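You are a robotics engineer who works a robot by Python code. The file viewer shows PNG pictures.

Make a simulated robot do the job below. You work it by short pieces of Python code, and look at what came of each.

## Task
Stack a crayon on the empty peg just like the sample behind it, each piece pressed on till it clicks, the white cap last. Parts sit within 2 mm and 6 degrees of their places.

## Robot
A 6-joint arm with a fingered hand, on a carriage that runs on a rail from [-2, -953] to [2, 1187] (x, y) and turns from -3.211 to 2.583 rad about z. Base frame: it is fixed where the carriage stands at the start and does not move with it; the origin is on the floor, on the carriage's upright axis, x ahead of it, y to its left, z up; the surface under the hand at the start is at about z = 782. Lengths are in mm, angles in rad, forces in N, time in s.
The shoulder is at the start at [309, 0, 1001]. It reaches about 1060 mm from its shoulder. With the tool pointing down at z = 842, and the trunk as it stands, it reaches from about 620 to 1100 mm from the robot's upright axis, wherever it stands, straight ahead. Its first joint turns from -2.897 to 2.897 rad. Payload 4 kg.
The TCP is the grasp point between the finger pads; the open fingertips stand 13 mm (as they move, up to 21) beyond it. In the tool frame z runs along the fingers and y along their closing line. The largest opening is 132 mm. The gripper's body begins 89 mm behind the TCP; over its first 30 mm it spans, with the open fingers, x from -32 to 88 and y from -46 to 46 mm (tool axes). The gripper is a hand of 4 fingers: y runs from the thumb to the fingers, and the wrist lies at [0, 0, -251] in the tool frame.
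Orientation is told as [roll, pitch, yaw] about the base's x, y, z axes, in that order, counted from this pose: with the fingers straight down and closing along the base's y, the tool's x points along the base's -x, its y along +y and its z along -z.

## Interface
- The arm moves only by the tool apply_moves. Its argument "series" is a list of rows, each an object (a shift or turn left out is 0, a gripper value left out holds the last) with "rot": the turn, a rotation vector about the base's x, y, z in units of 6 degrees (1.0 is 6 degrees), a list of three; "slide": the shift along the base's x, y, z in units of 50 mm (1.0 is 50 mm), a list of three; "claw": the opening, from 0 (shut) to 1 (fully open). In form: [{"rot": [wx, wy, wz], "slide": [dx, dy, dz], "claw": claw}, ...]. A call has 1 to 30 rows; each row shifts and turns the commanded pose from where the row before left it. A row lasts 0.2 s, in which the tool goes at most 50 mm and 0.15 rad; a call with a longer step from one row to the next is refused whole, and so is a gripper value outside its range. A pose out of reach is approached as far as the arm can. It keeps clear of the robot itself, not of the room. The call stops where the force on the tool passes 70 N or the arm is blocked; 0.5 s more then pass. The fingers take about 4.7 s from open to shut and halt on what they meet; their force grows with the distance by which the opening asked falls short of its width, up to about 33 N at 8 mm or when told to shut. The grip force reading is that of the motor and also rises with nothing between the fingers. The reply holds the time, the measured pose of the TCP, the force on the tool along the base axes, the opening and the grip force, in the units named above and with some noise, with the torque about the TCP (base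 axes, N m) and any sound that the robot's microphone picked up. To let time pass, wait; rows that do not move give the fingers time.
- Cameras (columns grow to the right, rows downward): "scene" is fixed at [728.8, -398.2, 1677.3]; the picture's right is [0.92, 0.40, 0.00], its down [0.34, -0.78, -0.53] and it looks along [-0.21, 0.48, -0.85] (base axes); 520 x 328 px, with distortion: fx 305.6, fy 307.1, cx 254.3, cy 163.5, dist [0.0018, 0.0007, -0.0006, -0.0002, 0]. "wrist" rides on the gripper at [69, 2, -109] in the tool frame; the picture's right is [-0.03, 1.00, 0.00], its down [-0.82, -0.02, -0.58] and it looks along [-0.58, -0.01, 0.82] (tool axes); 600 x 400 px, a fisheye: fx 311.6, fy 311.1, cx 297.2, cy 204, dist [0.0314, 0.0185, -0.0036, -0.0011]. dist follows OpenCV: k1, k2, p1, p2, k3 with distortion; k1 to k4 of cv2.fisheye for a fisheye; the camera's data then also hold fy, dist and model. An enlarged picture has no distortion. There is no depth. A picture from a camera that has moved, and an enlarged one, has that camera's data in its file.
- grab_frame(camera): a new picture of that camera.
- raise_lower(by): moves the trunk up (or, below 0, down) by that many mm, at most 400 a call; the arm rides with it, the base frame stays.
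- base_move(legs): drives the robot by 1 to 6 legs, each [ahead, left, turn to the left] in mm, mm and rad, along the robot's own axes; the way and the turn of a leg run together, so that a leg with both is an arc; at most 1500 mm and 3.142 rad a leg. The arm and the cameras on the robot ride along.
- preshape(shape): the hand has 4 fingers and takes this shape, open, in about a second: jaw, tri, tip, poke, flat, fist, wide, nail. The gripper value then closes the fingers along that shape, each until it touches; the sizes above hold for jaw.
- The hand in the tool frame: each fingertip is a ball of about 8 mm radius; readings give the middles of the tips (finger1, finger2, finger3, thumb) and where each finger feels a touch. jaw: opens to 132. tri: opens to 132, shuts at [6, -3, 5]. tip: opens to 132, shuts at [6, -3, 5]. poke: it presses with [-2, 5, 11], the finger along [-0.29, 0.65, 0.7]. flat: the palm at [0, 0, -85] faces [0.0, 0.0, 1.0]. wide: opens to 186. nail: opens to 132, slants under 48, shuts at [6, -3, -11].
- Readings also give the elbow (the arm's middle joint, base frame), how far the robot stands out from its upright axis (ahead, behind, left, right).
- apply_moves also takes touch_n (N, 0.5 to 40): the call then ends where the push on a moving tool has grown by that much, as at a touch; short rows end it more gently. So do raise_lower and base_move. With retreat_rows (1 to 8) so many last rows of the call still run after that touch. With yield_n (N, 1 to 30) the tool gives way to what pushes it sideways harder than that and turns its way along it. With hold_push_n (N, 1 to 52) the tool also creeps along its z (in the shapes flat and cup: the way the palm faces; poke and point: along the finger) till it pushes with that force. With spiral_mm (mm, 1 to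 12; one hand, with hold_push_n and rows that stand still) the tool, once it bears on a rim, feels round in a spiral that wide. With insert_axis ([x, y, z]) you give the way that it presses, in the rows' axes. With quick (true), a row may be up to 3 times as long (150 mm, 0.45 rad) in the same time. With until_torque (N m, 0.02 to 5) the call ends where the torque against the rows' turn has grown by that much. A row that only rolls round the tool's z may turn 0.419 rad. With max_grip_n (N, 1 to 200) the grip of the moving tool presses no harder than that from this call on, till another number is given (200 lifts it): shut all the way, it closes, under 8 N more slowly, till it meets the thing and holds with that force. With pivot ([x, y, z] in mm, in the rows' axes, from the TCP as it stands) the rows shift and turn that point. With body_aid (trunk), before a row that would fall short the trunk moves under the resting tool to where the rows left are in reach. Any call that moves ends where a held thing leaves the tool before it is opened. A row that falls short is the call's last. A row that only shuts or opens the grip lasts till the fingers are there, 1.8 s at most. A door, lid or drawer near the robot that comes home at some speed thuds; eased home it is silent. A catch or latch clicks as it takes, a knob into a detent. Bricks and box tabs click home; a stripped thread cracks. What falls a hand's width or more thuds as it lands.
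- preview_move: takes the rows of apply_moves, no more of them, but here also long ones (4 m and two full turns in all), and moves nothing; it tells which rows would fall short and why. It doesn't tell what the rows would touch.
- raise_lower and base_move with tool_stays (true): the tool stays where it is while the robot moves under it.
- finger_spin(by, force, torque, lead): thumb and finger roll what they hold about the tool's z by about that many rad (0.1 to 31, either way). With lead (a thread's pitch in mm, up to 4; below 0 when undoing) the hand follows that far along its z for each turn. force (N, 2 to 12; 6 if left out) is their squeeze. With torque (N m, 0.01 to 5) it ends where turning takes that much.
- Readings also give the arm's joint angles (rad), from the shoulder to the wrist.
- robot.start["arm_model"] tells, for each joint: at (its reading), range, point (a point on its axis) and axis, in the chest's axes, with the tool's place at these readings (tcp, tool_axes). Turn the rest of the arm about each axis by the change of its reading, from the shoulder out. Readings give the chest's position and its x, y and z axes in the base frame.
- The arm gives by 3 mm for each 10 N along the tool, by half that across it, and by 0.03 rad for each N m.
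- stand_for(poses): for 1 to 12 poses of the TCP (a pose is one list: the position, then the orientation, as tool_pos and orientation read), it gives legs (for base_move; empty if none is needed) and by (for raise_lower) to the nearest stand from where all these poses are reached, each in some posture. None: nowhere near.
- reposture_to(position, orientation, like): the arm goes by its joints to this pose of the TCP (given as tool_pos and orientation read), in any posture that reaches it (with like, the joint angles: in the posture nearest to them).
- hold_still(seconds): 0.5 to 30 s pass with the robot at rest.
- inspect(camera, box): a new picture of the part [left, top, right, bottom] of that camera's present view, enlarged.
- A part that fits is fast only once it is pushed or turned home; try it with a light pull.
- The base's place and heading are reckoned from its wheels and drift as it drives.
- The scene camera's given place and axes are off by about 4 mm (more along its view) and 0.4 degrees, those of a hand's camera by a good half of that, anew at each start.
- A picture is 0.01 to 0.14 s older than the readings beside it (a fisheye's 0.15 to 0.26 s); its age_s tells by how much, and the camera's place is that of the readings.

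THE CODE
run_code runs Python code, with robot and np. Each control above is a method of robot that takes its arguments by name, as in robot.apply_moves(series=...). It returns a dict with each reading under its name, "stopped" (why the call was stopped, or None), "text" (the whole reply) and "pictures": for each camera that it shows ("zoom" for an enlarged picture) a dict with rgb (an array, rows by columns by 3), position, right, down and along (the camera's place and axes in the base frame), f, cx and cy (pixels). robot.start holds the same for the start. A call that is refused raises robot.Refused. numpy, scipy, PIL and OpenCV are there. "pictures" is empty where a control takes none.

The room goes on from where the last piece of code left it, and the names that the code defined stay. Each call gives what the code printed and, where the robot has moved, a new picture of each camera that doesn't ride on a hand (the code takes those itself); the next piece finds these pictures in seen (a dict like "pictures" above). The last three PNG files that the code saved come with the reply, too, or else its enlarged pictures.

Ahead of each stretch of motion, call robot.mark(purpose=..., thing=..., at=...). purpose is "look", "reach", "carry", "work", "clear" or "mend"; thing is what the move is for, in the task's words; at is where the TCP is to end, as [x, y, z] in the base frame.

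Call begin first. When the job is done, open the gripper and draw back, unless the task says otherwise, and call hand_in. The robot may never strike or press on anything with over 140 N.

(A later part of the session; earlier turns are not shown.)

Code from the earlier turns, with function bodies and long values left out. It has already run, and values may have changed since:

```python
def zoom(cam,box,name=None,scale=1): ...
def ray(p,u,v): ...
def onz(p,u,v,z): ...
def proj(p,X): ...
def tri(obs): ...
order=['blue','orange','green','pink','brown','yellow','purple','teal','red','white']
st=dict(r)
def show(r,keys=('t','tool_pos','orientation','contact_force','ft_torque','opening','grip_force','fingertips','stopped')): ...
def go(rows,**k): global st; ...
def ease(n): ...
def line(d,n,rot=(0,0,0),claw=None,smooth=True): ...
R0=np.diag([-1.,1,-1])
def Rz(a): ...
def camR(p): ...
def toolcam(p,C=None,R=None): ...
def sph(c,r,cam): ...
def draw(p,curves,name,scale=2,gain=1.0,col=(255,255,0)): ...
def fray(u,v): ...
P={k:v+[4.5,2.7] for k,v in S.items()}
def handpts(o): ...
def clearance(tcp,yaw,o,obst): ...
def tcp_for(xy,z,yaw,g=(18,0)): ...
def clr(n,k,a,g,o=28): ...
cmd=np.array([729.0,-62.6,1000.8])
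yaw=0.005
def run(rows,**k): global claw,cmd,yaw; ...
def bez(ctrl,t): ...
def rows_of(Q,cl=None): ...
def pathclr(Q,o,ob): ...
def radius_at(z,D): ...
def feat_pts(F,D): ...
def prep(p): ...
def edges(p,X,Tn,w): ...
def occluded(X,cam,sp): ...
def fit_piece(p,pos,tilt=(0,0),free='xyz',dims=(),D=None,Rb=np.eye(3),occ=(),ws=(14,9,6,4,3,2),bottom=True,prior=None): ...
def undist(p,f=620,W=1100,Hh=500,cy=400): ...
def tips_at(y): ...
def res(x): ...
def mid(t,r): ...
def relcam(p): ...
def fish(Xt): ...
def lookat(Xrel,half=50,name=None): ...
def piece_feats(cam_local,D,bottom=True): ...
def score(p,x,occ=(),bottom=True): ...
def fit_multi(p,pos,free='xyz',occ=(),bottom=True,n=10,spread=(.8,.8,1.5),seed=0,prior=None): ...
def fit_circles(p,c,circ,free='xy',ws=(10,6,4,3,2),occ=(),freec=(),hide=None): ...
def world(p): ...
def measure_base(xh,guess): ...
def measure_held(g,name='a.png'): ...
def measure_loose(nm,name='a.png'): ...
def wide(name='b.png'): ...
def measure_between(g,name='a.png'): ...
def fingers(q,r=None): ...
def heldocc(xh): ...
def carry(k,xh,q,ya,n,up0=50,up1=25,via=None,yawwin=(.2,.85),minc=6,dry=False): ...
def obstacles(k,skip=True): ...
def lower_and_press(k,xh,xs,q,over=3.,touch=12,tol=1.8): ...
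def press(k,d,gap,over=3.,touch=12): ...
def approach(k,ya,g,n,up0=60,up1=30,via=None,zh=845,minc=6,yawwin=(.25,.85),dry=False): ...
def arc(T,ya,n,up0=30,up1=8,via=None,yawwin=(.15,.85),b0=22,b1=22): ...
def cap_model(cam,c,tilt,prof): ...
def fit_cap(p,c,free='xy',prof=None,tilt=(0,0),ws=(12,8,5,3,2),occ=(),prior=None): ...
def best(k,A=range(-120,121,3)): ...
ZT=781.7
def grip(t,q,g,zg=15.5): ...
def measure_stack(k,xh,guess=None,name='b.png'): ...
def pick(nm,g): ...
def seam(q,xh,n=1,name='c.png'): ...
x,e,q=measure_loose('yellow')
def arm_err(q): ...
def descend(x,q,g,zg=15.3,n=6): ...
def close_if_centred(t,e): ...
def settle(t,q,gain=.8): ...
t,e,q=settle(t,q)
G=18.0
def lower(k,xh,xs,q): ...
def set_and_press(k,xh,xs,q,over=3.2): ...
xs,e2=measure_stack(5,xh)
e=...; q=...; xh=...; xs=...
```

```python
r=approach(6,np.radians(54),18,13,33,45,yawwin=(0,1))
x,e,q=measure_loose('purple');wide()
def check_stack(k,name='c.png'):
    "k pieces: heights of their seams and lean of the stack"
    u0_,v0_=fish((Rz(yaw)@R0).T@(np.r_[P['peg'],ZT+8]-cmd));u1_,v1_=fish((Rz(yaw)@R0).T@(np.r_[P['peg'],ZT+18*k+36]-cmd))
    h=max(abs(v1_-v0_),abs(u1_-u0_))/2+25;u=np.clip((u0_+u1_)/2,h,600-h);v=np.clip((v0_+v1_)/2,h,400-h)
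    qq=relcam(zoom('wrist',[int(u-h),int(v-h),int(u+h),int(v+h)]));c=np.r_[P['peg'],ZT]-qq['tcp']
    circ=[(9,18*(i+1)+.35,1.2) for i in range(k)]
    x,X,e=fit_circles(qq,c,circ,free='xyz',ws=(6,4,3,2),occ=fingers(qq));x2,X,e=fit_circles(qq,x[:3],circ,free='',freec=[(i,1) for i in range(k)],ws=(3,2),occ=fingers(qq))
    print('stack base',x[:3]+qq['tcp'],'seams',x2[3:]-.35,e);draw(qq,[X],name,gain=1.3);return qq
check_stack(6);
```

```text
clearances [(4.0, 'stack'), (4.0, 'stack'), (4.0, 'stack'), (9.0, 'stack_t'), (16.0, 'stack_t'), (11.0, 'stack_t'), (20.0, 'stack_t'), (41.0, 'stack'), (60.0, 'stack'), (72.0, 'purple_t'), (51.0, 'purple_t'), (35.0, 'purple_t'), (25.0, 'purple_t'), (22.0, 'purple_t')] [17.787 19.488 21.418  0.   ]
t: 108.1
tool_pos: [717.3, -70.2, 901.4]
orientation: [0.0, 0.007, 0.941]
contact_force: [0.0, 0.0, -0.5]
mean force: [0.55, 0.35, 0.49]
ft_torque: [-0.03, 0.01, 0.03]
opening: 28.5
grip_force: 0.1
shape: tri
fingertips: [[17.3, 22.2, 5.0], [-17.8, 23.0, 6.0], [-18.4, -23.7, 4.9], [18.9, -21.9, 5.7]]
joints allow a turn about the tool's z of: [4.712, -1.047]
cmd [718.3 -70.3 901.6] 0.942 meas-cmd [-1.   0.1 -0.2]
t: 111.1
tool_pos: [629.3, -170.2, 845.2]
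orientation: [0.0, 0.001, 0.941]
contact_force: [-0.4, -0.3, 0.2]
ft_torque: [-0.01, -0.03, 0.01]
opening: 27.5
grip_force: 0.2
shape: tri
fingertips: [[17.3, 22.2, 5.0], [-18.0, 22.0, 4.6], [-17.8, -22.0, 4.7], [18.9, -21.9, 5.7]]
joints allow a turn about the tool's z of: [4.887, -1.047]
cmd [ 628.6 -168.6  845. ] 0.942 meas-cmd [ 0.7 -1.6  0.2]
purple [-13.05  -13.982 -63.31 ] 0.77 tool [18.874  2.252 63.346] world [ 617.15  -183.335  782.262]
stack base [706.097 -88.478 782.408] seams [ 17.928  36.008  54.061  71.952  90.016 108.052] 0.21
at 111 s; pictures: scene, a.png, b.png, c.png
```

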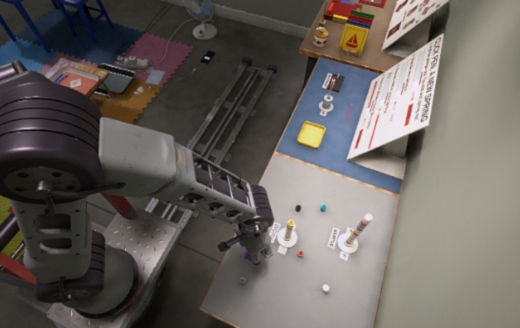

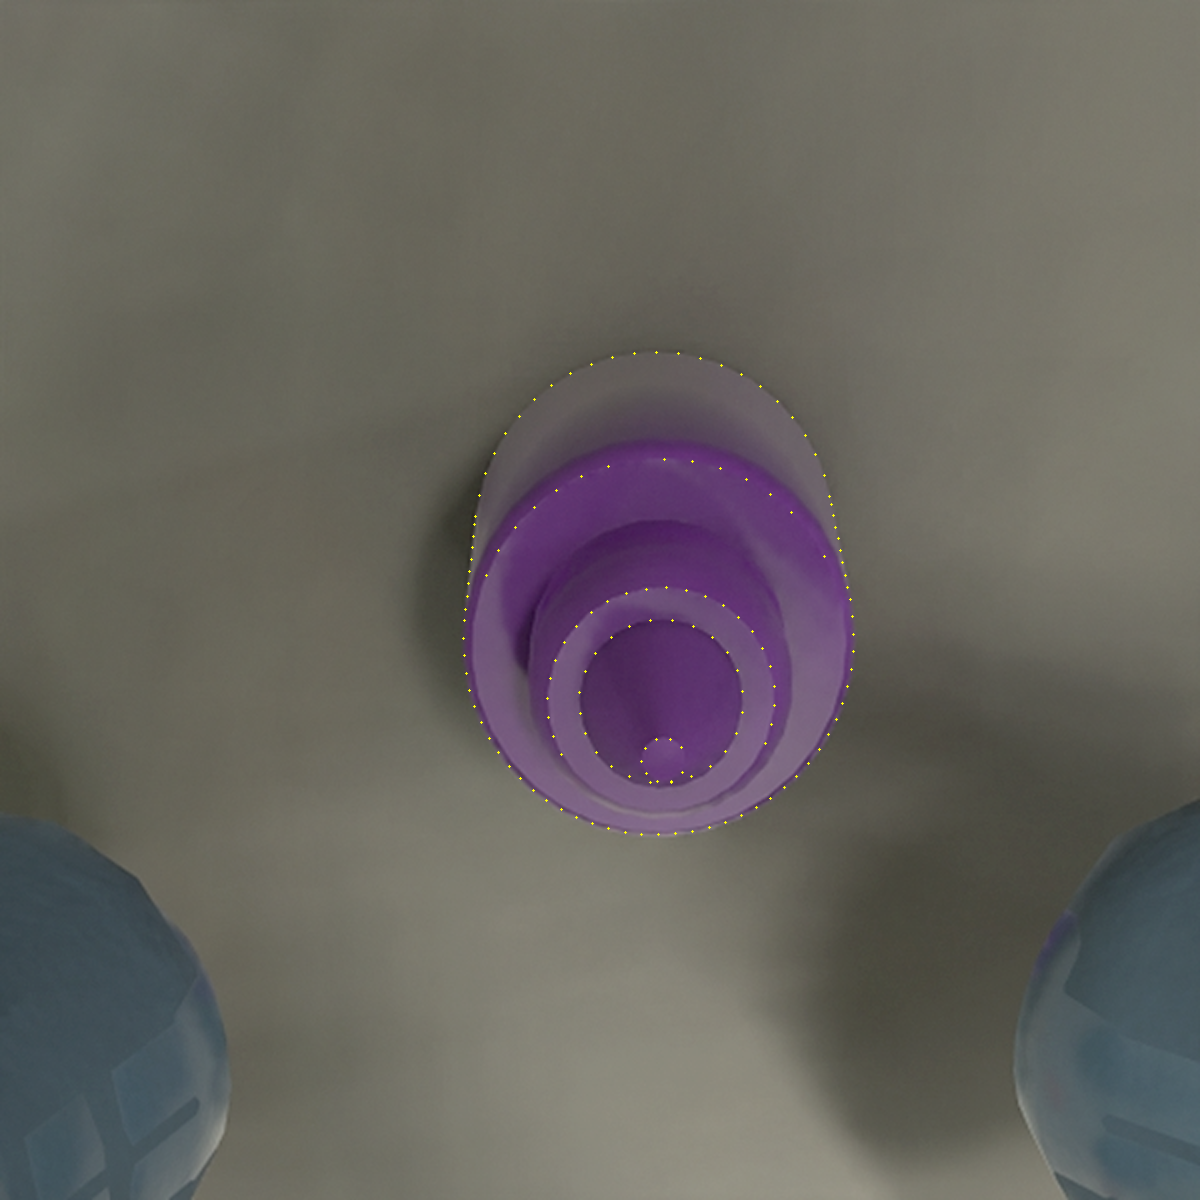

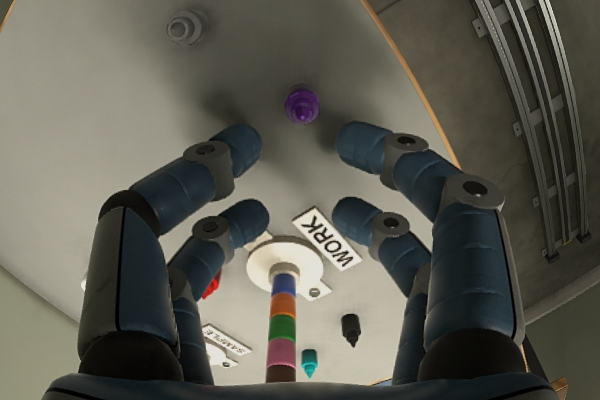

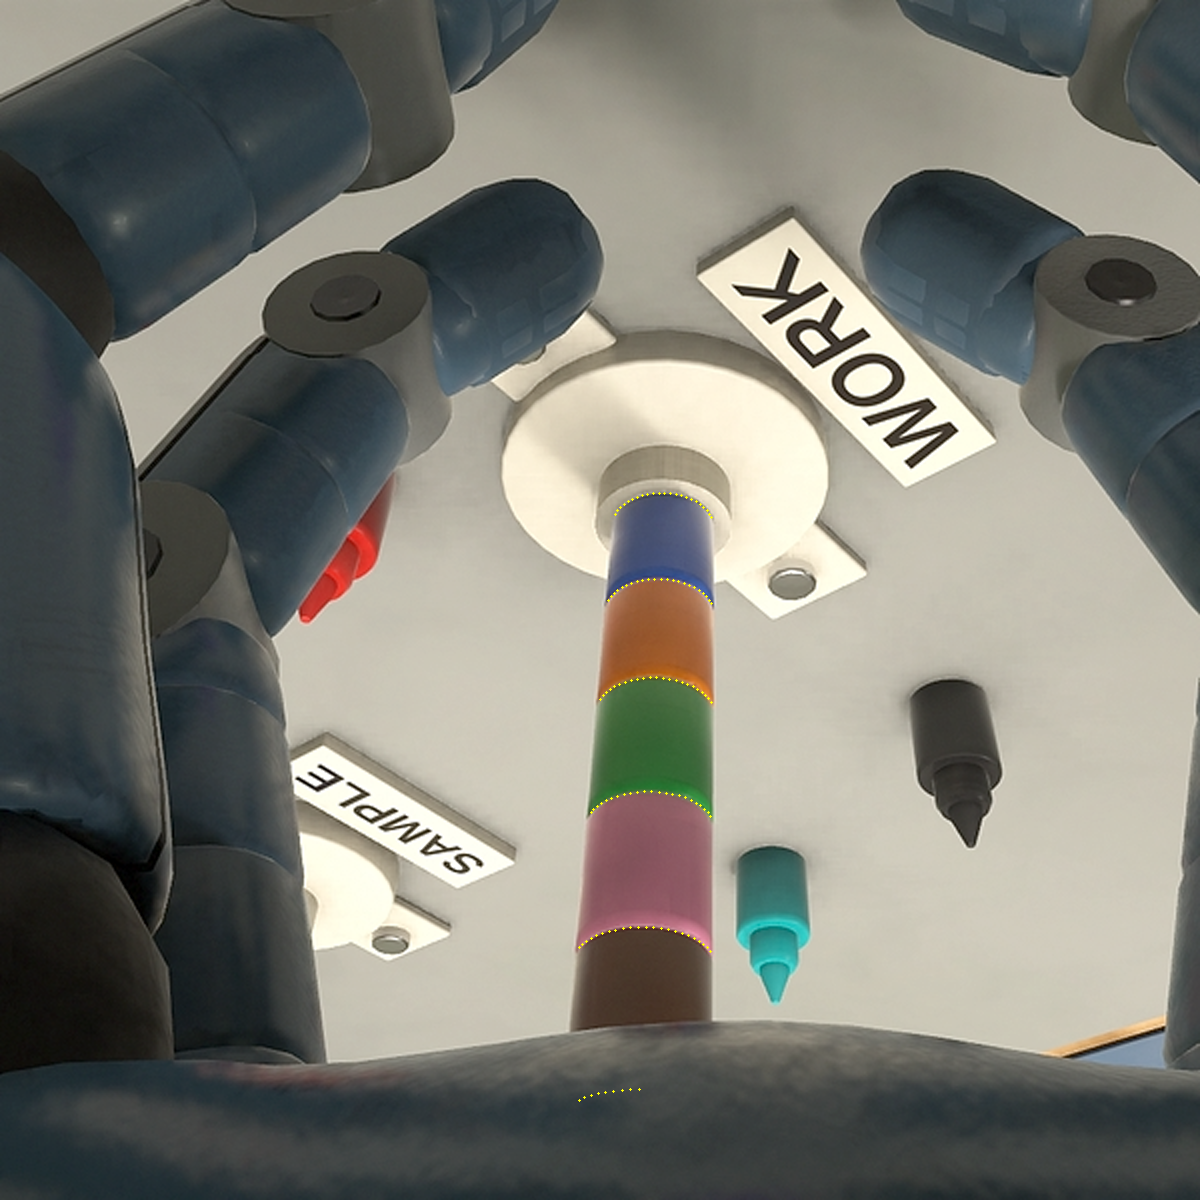

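```python
def centred(t,e): return e>.55 and abs(t[0]-G)<.4 and abs(t[1]-.3)<1.5 and t[2]<18.
def close_if_centred(t,e):
    if centred(t,e):
        run([{'claw':0.},{}],max_grip_n=7.9);return measure_held([t[0],.3,t[2]-.5],'c.png')
    print('NOT CLOSED');return None,0,q
r=descend(x,q,G)
t,e,q=measure_between(G)
if e>.55 and not centred(t,e): t,e,q=settle(t,q)
xh,e,q=close_if_centred(t,e)
```

```text
d [ -1.601   0.508 -48.043]
t: 112.7
tool_pos: [627.2, -169.8, 796.2]
orientation: [0.0, 0.003, 0.941]
contact_force: [0.2, -0.8, 1.3]
ft_torque: [0.05, -0.01, 0.02]
opening: 27.6
grip_force: 0.1
shape: tri
fingertips: [[17.3, 22.2, 5.0], [-18.0, 22.0, 4.6], [-17.8, -22.0, 4.7], [18.9, -21.9, 5.7]]
touch: [-, [-19.7, 21.6, 15.5], [-19.3, -21.3, 14.6], -]
joints allow a turn about the tool's z of: [4.887, -1.047]
cmd [ 627.  -168.1  797. ] 0.942 meas-cmd [ 0.2 -1.7 -0.8]
between [16.43   0.578 16.709] 0.78
t: 113.6
tool_pos: [626.3, -169.4, 796.9]
orientation: [0.001, 0.001, 0.943]
contact_force: [-0.5, -0.2, 3.5]
ft_torque: [-0.01, 0.02, 0.03]
opening: 23.2
grip_force: 0.0
shape: tri
fingertips: [[18.1, 18.7, 5.7], [-18.2, 17.8, 4.9], [-18.4, -17.6, 4.9], [19.4, -19.0, 5.8]]
touch: [[18.1, 16.8, 14.0], [-20.5, 17.1, 13.7], [-20.3, -17.5, 14.3], [15.5, -21.0, 14.2]]
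joints allow a turn about the tool's z of: [4.887, -1.047]
cmd [ 627.6 -167.   796. ] 0.942 meas-cmd [-1.3 -2.4  0.9]
between [17.443  0.325 12.882] 0.82
NOT CLOSED
at 114 s; pictures: scene, a.png
```

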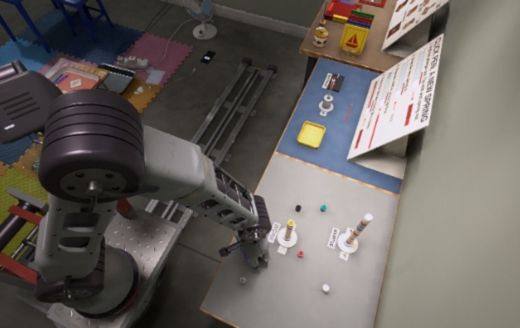

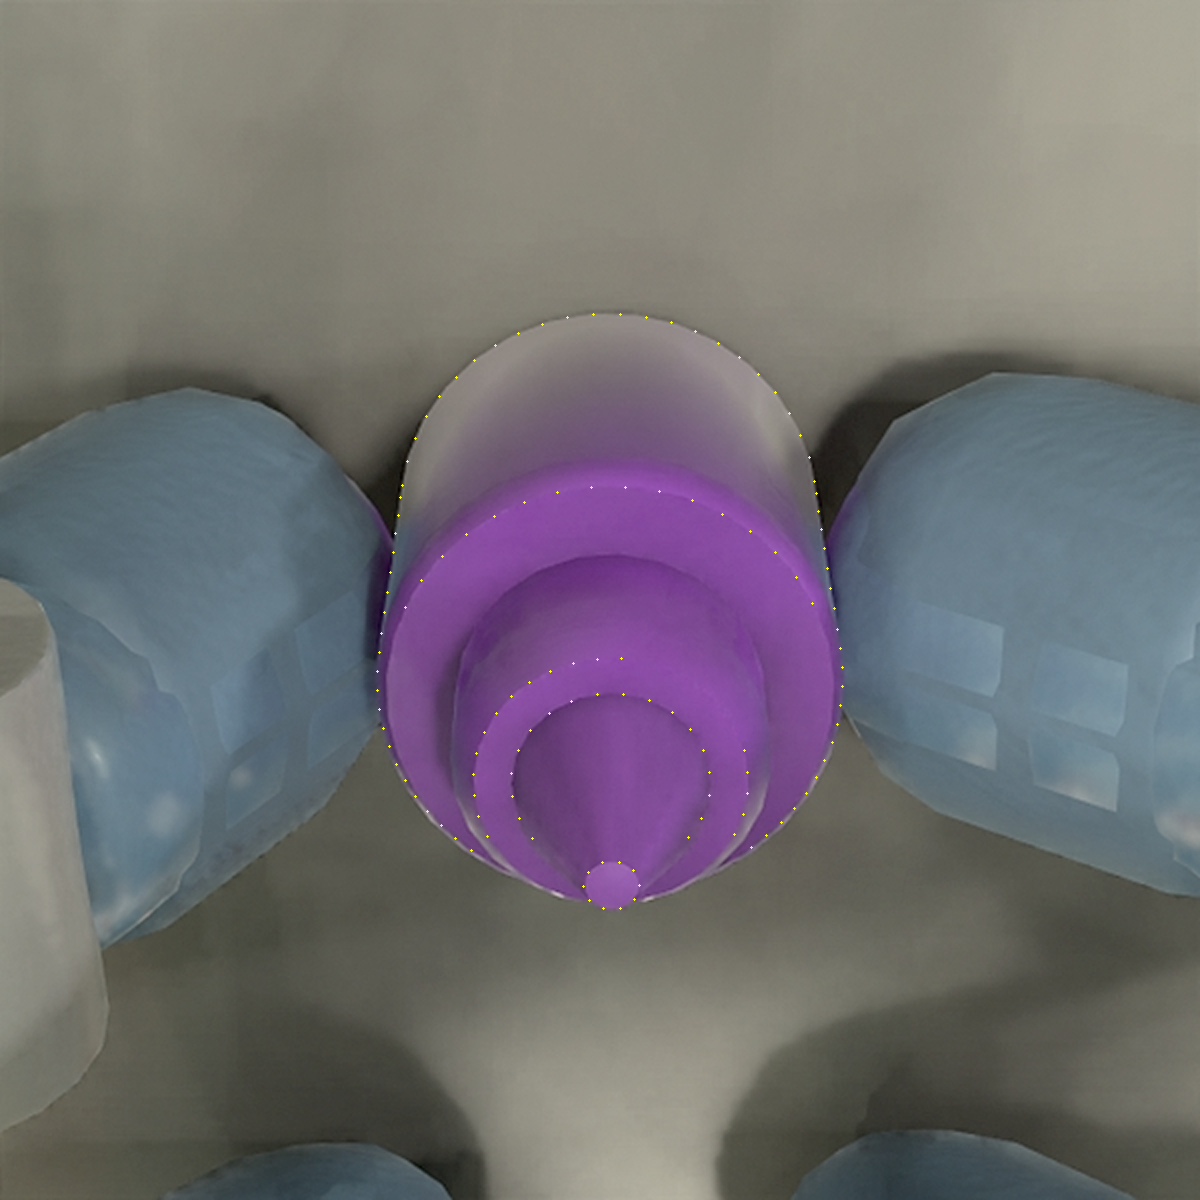

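```python
t,e,q=measure_between(G);print(q['age_s'],q['tcp'])
g=robot.grab_frame(camera='wrist');print(g['text'],g['taken'])
```

```text
between [17.442  0.325 12.884] 0.82
0.189 [ 626.601 -168.989  795.245]
taken
at 114 s; pictures: a.png
```

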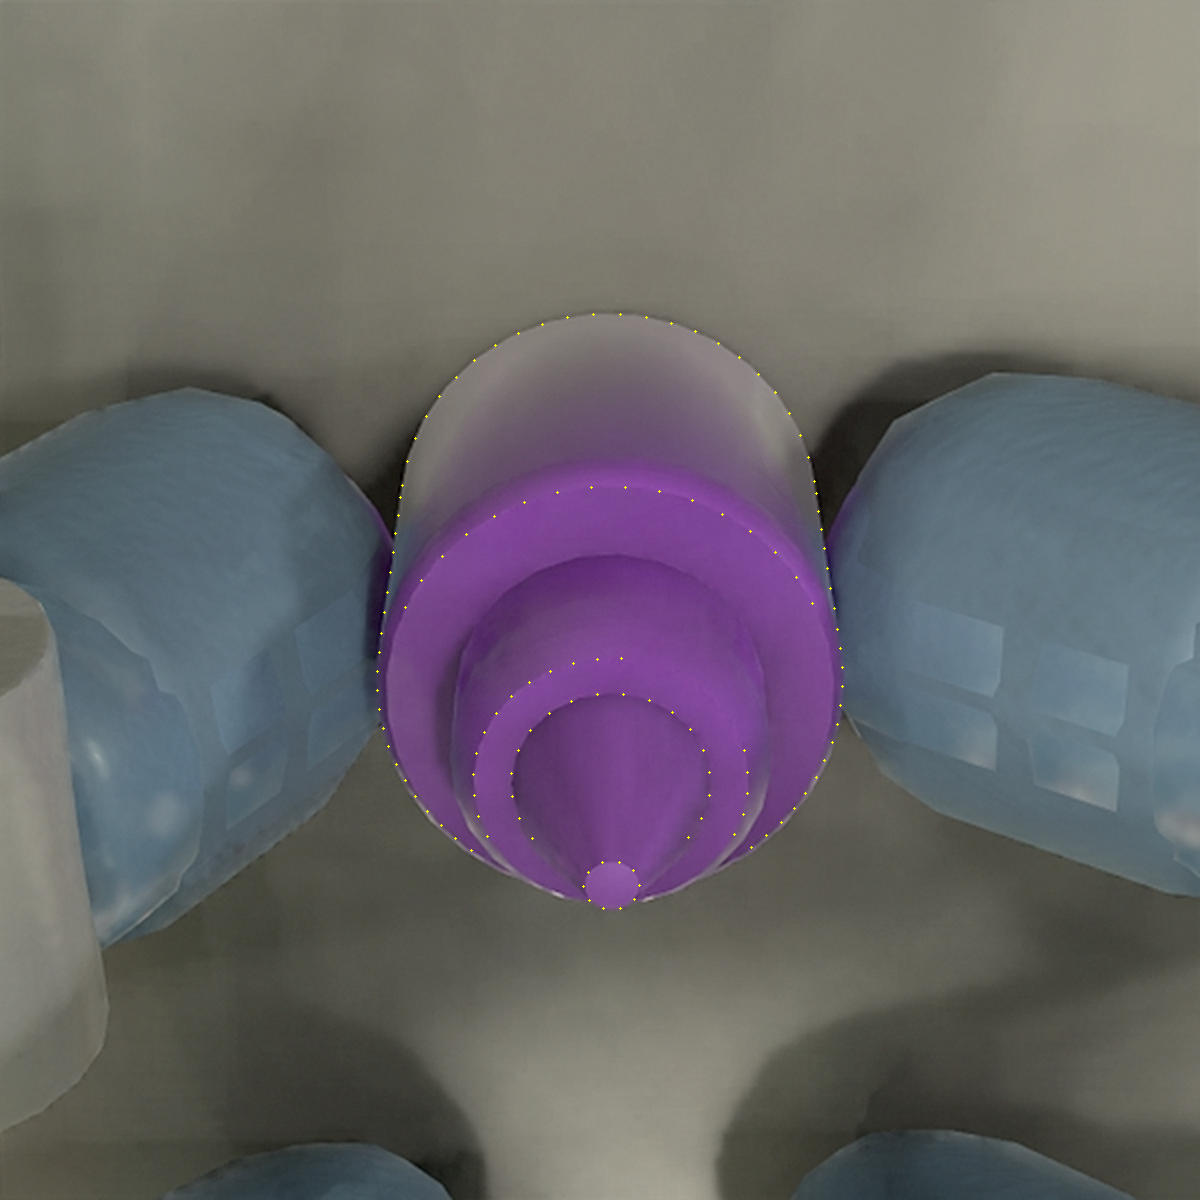

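```python
d=q['Rt']@np.array([-.45,0,-2.3])
r=run(line(d,1)+[{}]);t,e,q=measure_between(G)
xh,e,q=close_if_centred(t,e)
```

```text
t: 114.5
tool_pos: [627.0, -168.1, 798.4]
orientation: [0.0, 0.002, 0.941]
contact_force: [0.2, 0.8, 0.1]
ft_torque: [0.0, 0.01, -0.03]
opening: 24.5
grip_force: 0.0
shape: tri
fingertips: [[17.7, 20.5, 5.4], [-17.7, 20.0, 4.8], [-17.8, -19.1, 4.9], [18.3, -21.2, 4.9]]
joints allow a turn about the tool's z of: [4.887, -1.047]
cmd [ 627.9 -166.7  798.3] 0.942 meas-cmd [-0.9 -1.4  0.1]
between [18.526  0.196 15.065] 0.75
NOT CLOSED
at 114 s; pictures: scene, a.png
```

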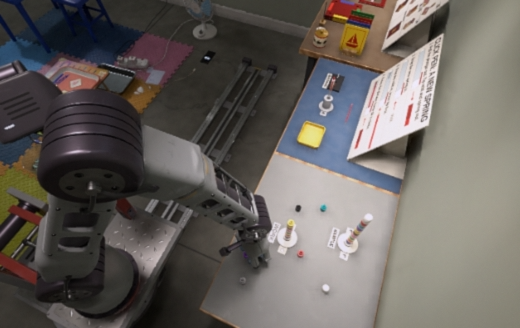

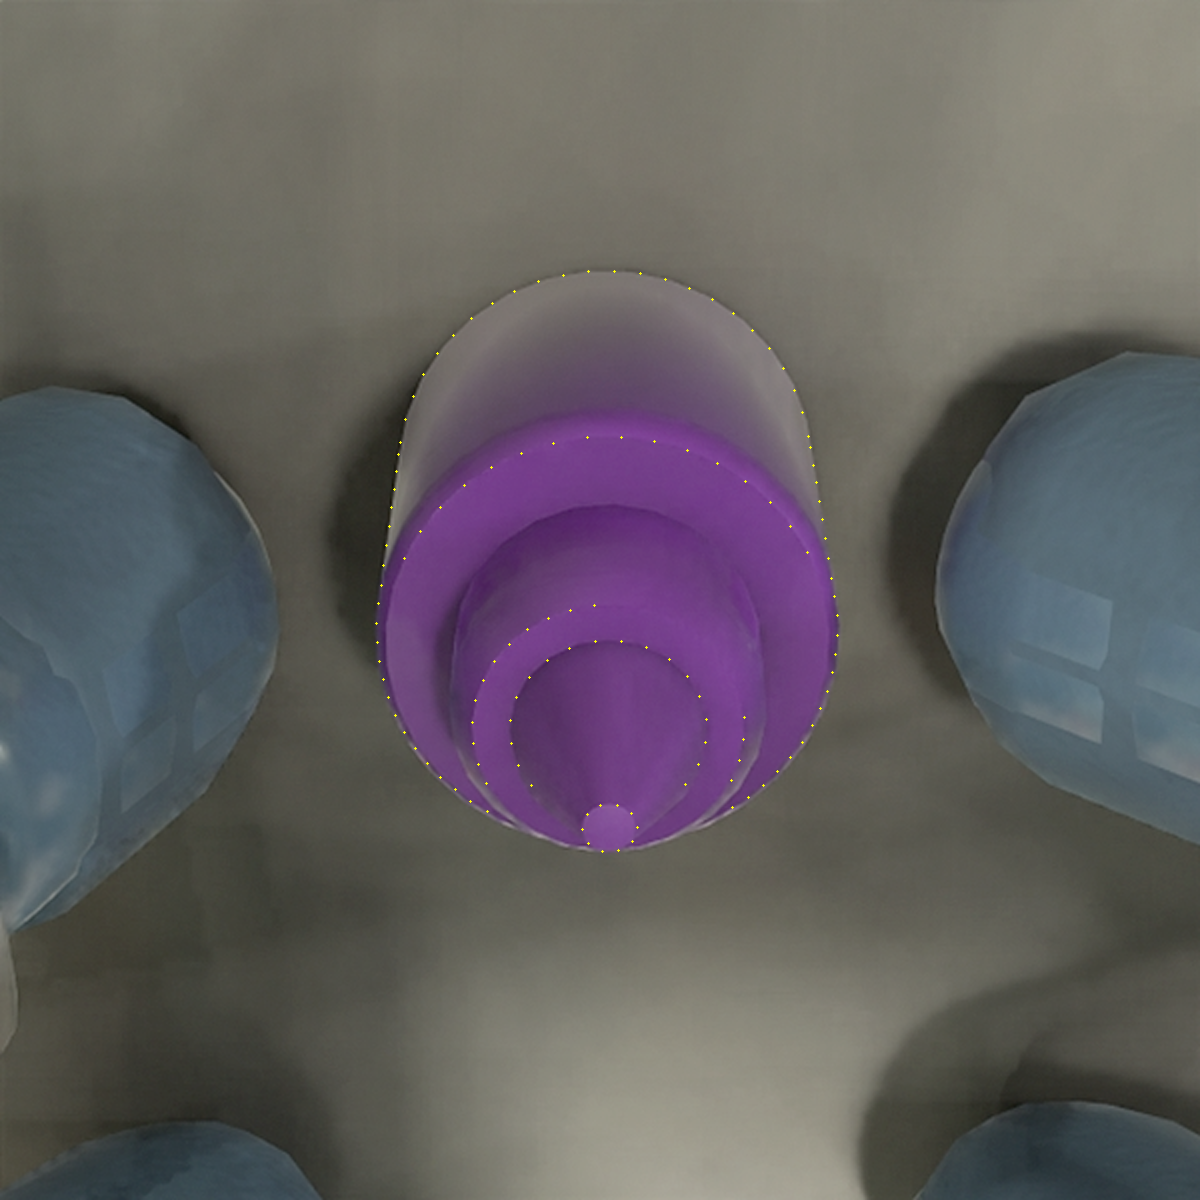

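```python
d=q['Rt']@np.array([.35,0,0.])
r=run(line(d,1)+[{}]);t,e,q=measure_between(G)
xh,e,q=close_if_centred(t,e)
```

```text
t: 115.2
tool_pos: [626.3, -168.4, 797.7]
orientation: [0.0, 0.002, 0.941]
contact_force: [0.2, -0.6, 0.1]
ft_torque: [0.01, 0.01, -0.03]
opening: 24.2
grip_force: 0.0
shape: tri
fingertips: [[17.3, 20.5, 5.3], [-18.3, 21.5, 5.3], [-17.8, -19.1, 4.9], [17.9, -20.6, 5.5]]
joints allow a turn about the tool's z of: [4.887, -1.047]
cmd [ 627.7 -166.9  798.3] 0.942 meas-cmd [-1.4 -1.5 -0.6]
between [18.052  0.123 15.248] 0.81
t: 116.9
tool_pos: [626.3, -168.4, 797.6]
orientation: [0.0, 0.002, 0.941]
contact_force: [0.0, 0.6, 0.3]
mean force: [0.01, -0.08, 0.16]
ft_torque: [-0.01, -0.03, 0.0]
opening: 9.4
grip_force: 8.2
shape: tri
fingertips: [[18.0, 13.9, 4.1], [-18.0, 5.5, 3.6], [-18.4, -5.7, 4.5], [17.2, -14.6, 5.2]]
touch: [[18.4, 8.6, 4.8], -, -, [18.1, -7.4, 5.5]]
joints allow a turn about the tool's z of: [4.887, -1.047]
cmd [ 627.7 -166.9  798.3] 0.942 meas-cmd [-1.4 -1.5 -0.7]
held [-10.654 -13.809 -15.18    0.002  -0.   ] 0.78 [17.385  0.445 15.237]
at 117 s; pictures: scene, a.png, c.png
```

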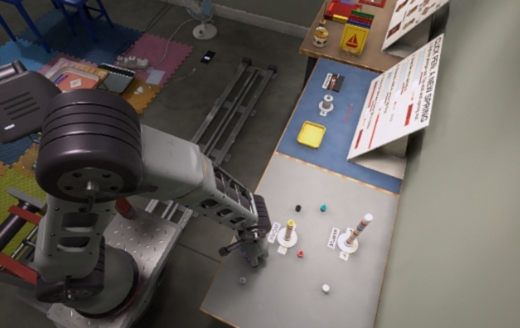

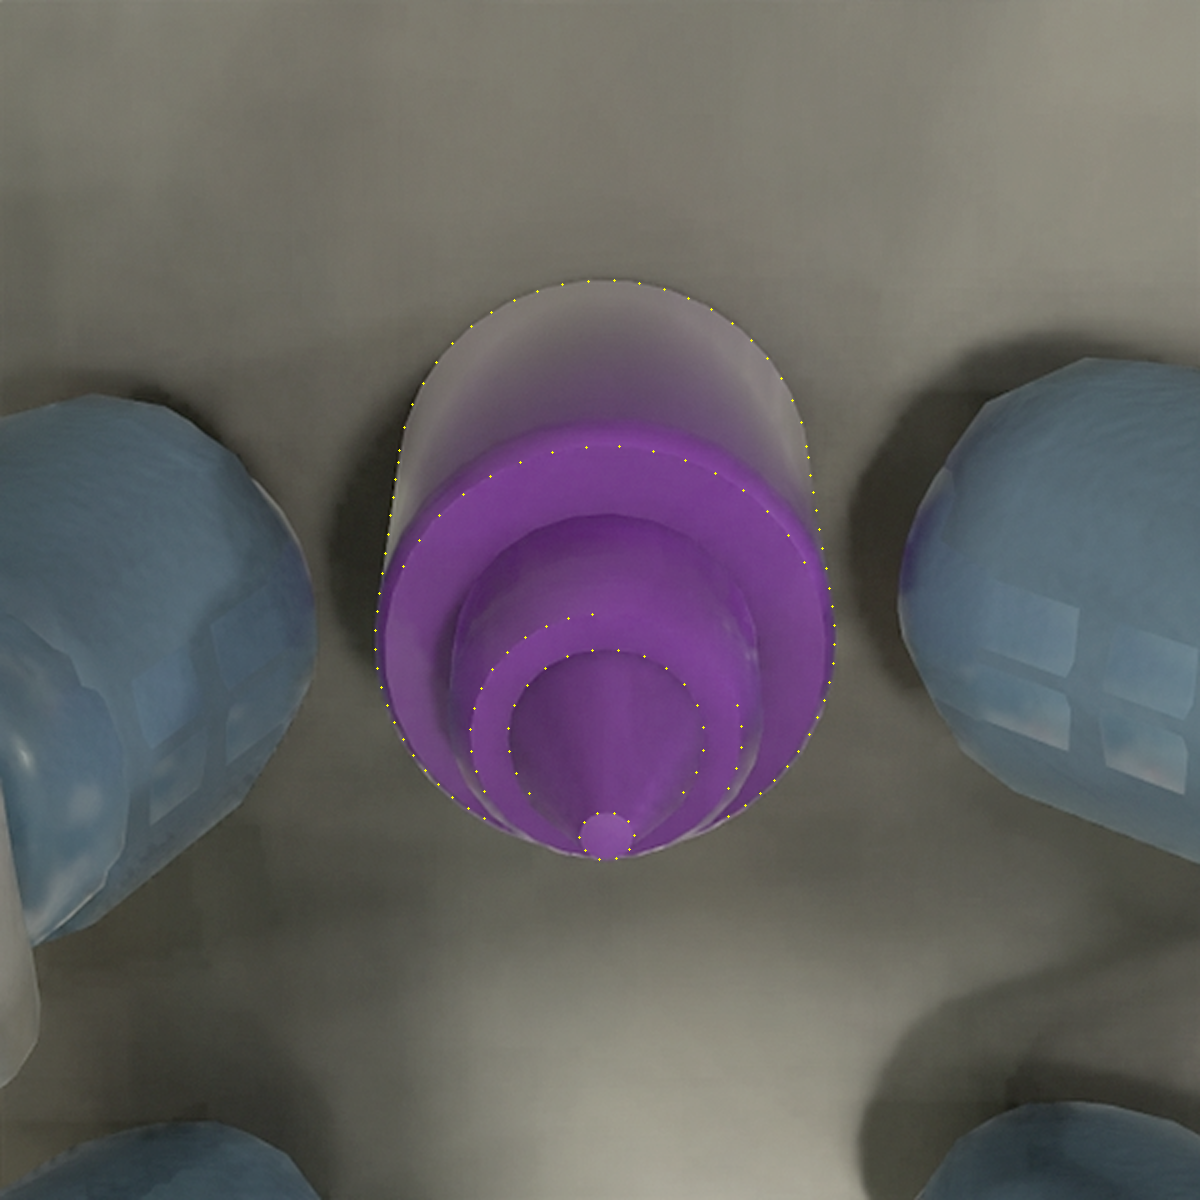

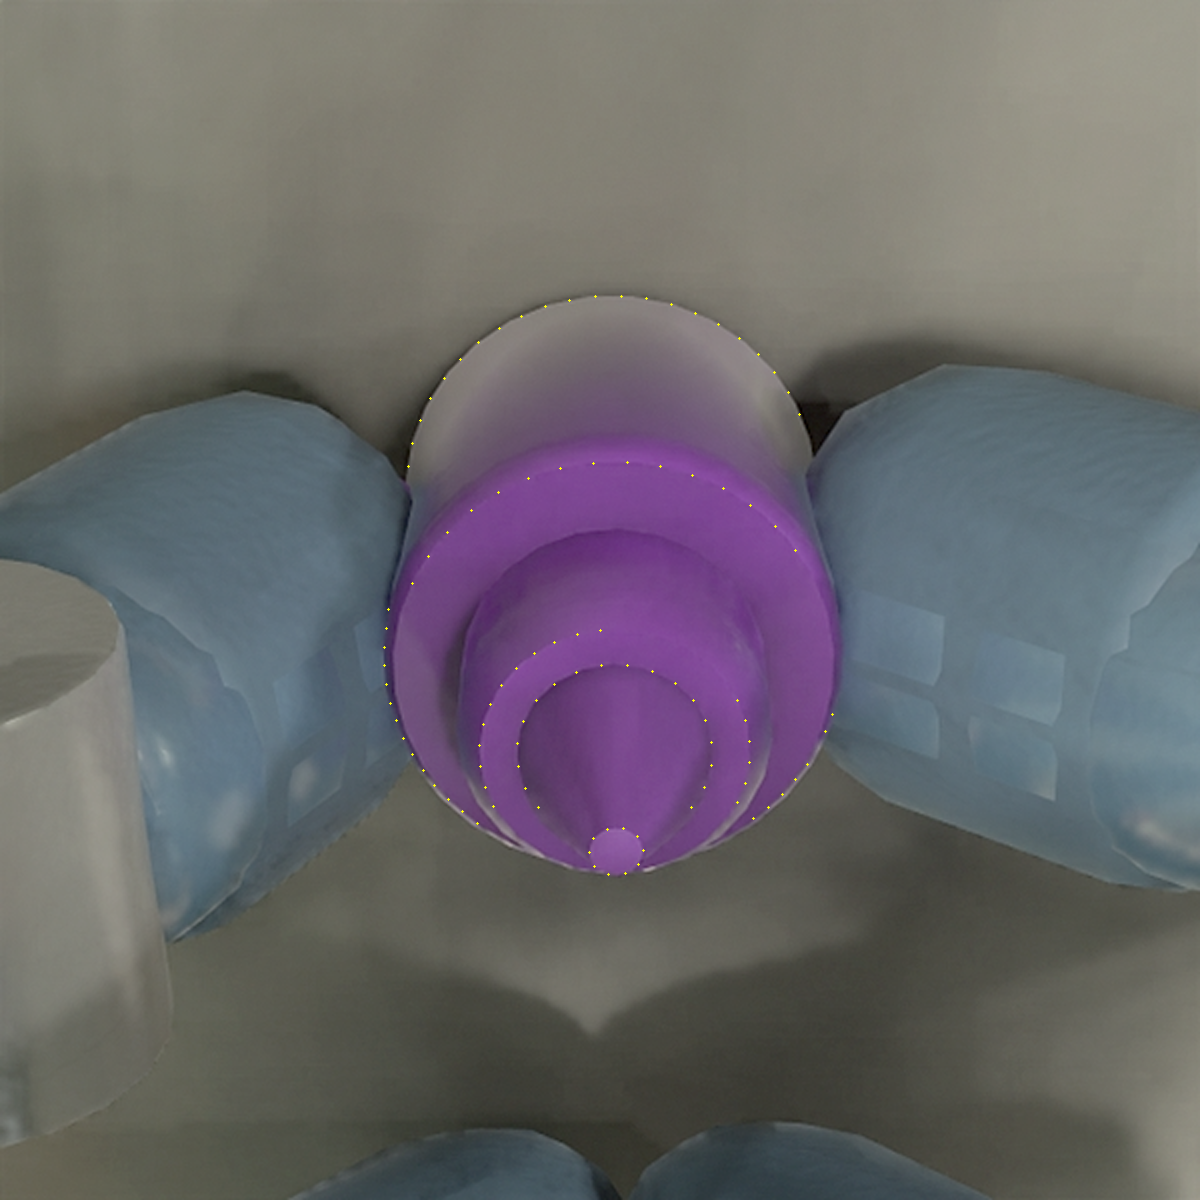

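```python
G=18.13
_rows_of=rows_of
def rows_of(Q,cl=None): return _rows_of(Q,cl)+[{}]   # the last row lets the late picture catch up
def press_on(k,xh,xs,q,over=3.0):
    d=(xs[:2]-xh[:2])*.85;gap=xh[2]-xs[2]-18
    assert np.hypot(*d)<1.8 and np.hypot(*xh[3:5])<.12 and 7.5<gap<14
    robot.mark(purpose="work",thing=order[k]+(" piece" if k<9 else " cap"),at=[float(cmd[0]+d[0]),float(cmd[1]+d[1]),float(cmd[2]-gap)])
    r=run(line([d[0],d[1],-1.5],1)+line([0,0,-(gap-1.5+over)],6,smooth=False),touch_n=8)
    xh,e,q=measure_held(q['Rt'].T@xh[:3]-[0,0,1.5]);seam(q,xh,2);print('piece world',xh[:3]+(q['tcp']+st['tool_pos'])/2,'wanted z',ZT+18*(k+1))
    return xh,xs,q
P['peg']=np.array([706.1,-88.4]);ZT=782.
r=carry(6,xh,q,np.radians(50),15,118,7,yawwin=(0,1),minc=6)
xh,e,q=measure_held(q['Rt'].T@xh[:3]);xs,e2=measure_stack(6,xh)
if e>.55 and e2>.55:
    xh,xs,q,e=lower(6,xh,xs,q)
    if e>.55: xh,xs,q=press_on(6,xh,xs,q)
```

```text
clearances [(36.0, 'gray_t'), (38.0, 'gray'), (41.0, 'gray_t'), (47.0, 'gray_t'), (56.0, 'gray_t'), (69.0, 'gray_t'), (72.0, 'stack'), (74.0, 'stack'), (60.0, 'stack_t'), (41.0, 'stack_t'), (27.0, 'stack_t'), (24.0, 'stack_t'), (27.0, 'stack_t'), (20.0, 'stack_t'), (12.0, 'stack_t'), (9.0, 'stack_t')] [17.346 17.832 26.891  0.013]
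piece: distance from stack axis, height over its tip [[128.0, -139.0], [128.0, -136.0], [128.0, -126.0], [128.0, -111.0], [128.0, -91.0], [128.0, -68.0], [128.0, -43.0], [127.0, -16.0], [109.0, 4.0], [84.0, 14.0], [59.0, 20.0], [36.0, 22.0], [17.0, 22.0], [2.0, 18.0], [1.0, 9.0], [1.0, 5.0]]
t: 120.3
tool_pos: [719.0, -73.4, 943.1]
orientation: [-0.002, -0.003, 0.874]
contact_force: [0.1, -0.1, -0.6]
ft_torque: [-0.04, 0.01, -0.01]
opening: 9.4
grip_force: 7.9
shape: tri
fingertips: [[18.0, 13.9, 4.1], [-18.0, 5.5, 3.6], [-18.4, -5.7, 4.5], [17.2, -14.6, 5.2]]
touch: [[18.0, 9.1, 4.9], -, -, [19.1, -6.6, 5.2]]
joints allow a turn about the tool's z of: [4.712, -1.222]
cmd [717.9 -74.2 942.9] 0.873 meas-cmd [1.1 0.8 0.2]
held [-11.383 -13.123 -15.248   0.009   0.005] 0.77 [17.39   0.363 15.222]
stack [-13.243 -14.871 -52.981] 0.83 91 world [706.093 -88.635 890.521] | err [-1.86  -1.748] to seat 19.73
t: 121.2
tool_pos: [717.4, -75.5, 933.3]
orientation: [-0.002, -0.003, 0.874]
contact_force: [-0.7, 0.6, 0.5]
ft_torque: [0.0, -0.02, -0.01]
opening: 9.4
grip_force: 7.7
shape: tri
fingertips: [[18.0, 13.9, 4.1], [-18.0, 5.5, 3.6], [-18.4, -5.7, 4.5], [17.2, -14.6, 5.2]]
touch: [[18.1, 9.5, 5.0], -, -, [17.8, -7.0, 4.6]]
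joints allow a turn about the tool's z of: [4.712, -1.222]
cmd [716.7 -75.3 933.7] 0.873 meas-cmd [ 0.7 -0.2 -0.4]
held [-11.391 -13.091 -15.281   0.011   0.005] 0.79 [17.39   0.363 15.235]
stack [-10.392 -12.579 -43.148] 0.86 53 world [706.333 -88.193 889.946] | err [0.999 0.512] to seat 9.87
t: 123.0
tool_pos: [716.5, -75.0, 923.2]
orientation: [-0.002, -0.003, 0.874]
contact_force: [0.5, -0.9, 4.7]
ft_torque: [-0.05, 0.05, 0.0]
opening: 9.4
grip_force: 7.8
shape: tri
fingertips: [[18.0, 13.5, 4.0], [-18.0, 5.5, 3.6], [-18.4, -5.7, 4.5], [17.2, -14.6, 5.2]]
touch: [[17.2, 9.0, 3.5], -, -, [18.5, -9.3, 5.7]]
joints allow a turn about the tool's z of: [4.712, -1.222]
heard: snap
cmd [717.5 -74.8 920.8] 0.873 meas-cmd [-1.  -0.2  2.4]
held [-11.302 -13.177 -14.377   0.005   0.002] 0.75 [17.387  0.21  14.343]
bottoms of the pieces below, from this one: [-17.851 -35.574] 0.25
piece world [705.417 -88.682 909.042] wanted z 908.0
at 123 s; pictures: scene, b.png, a.png, c.png
```

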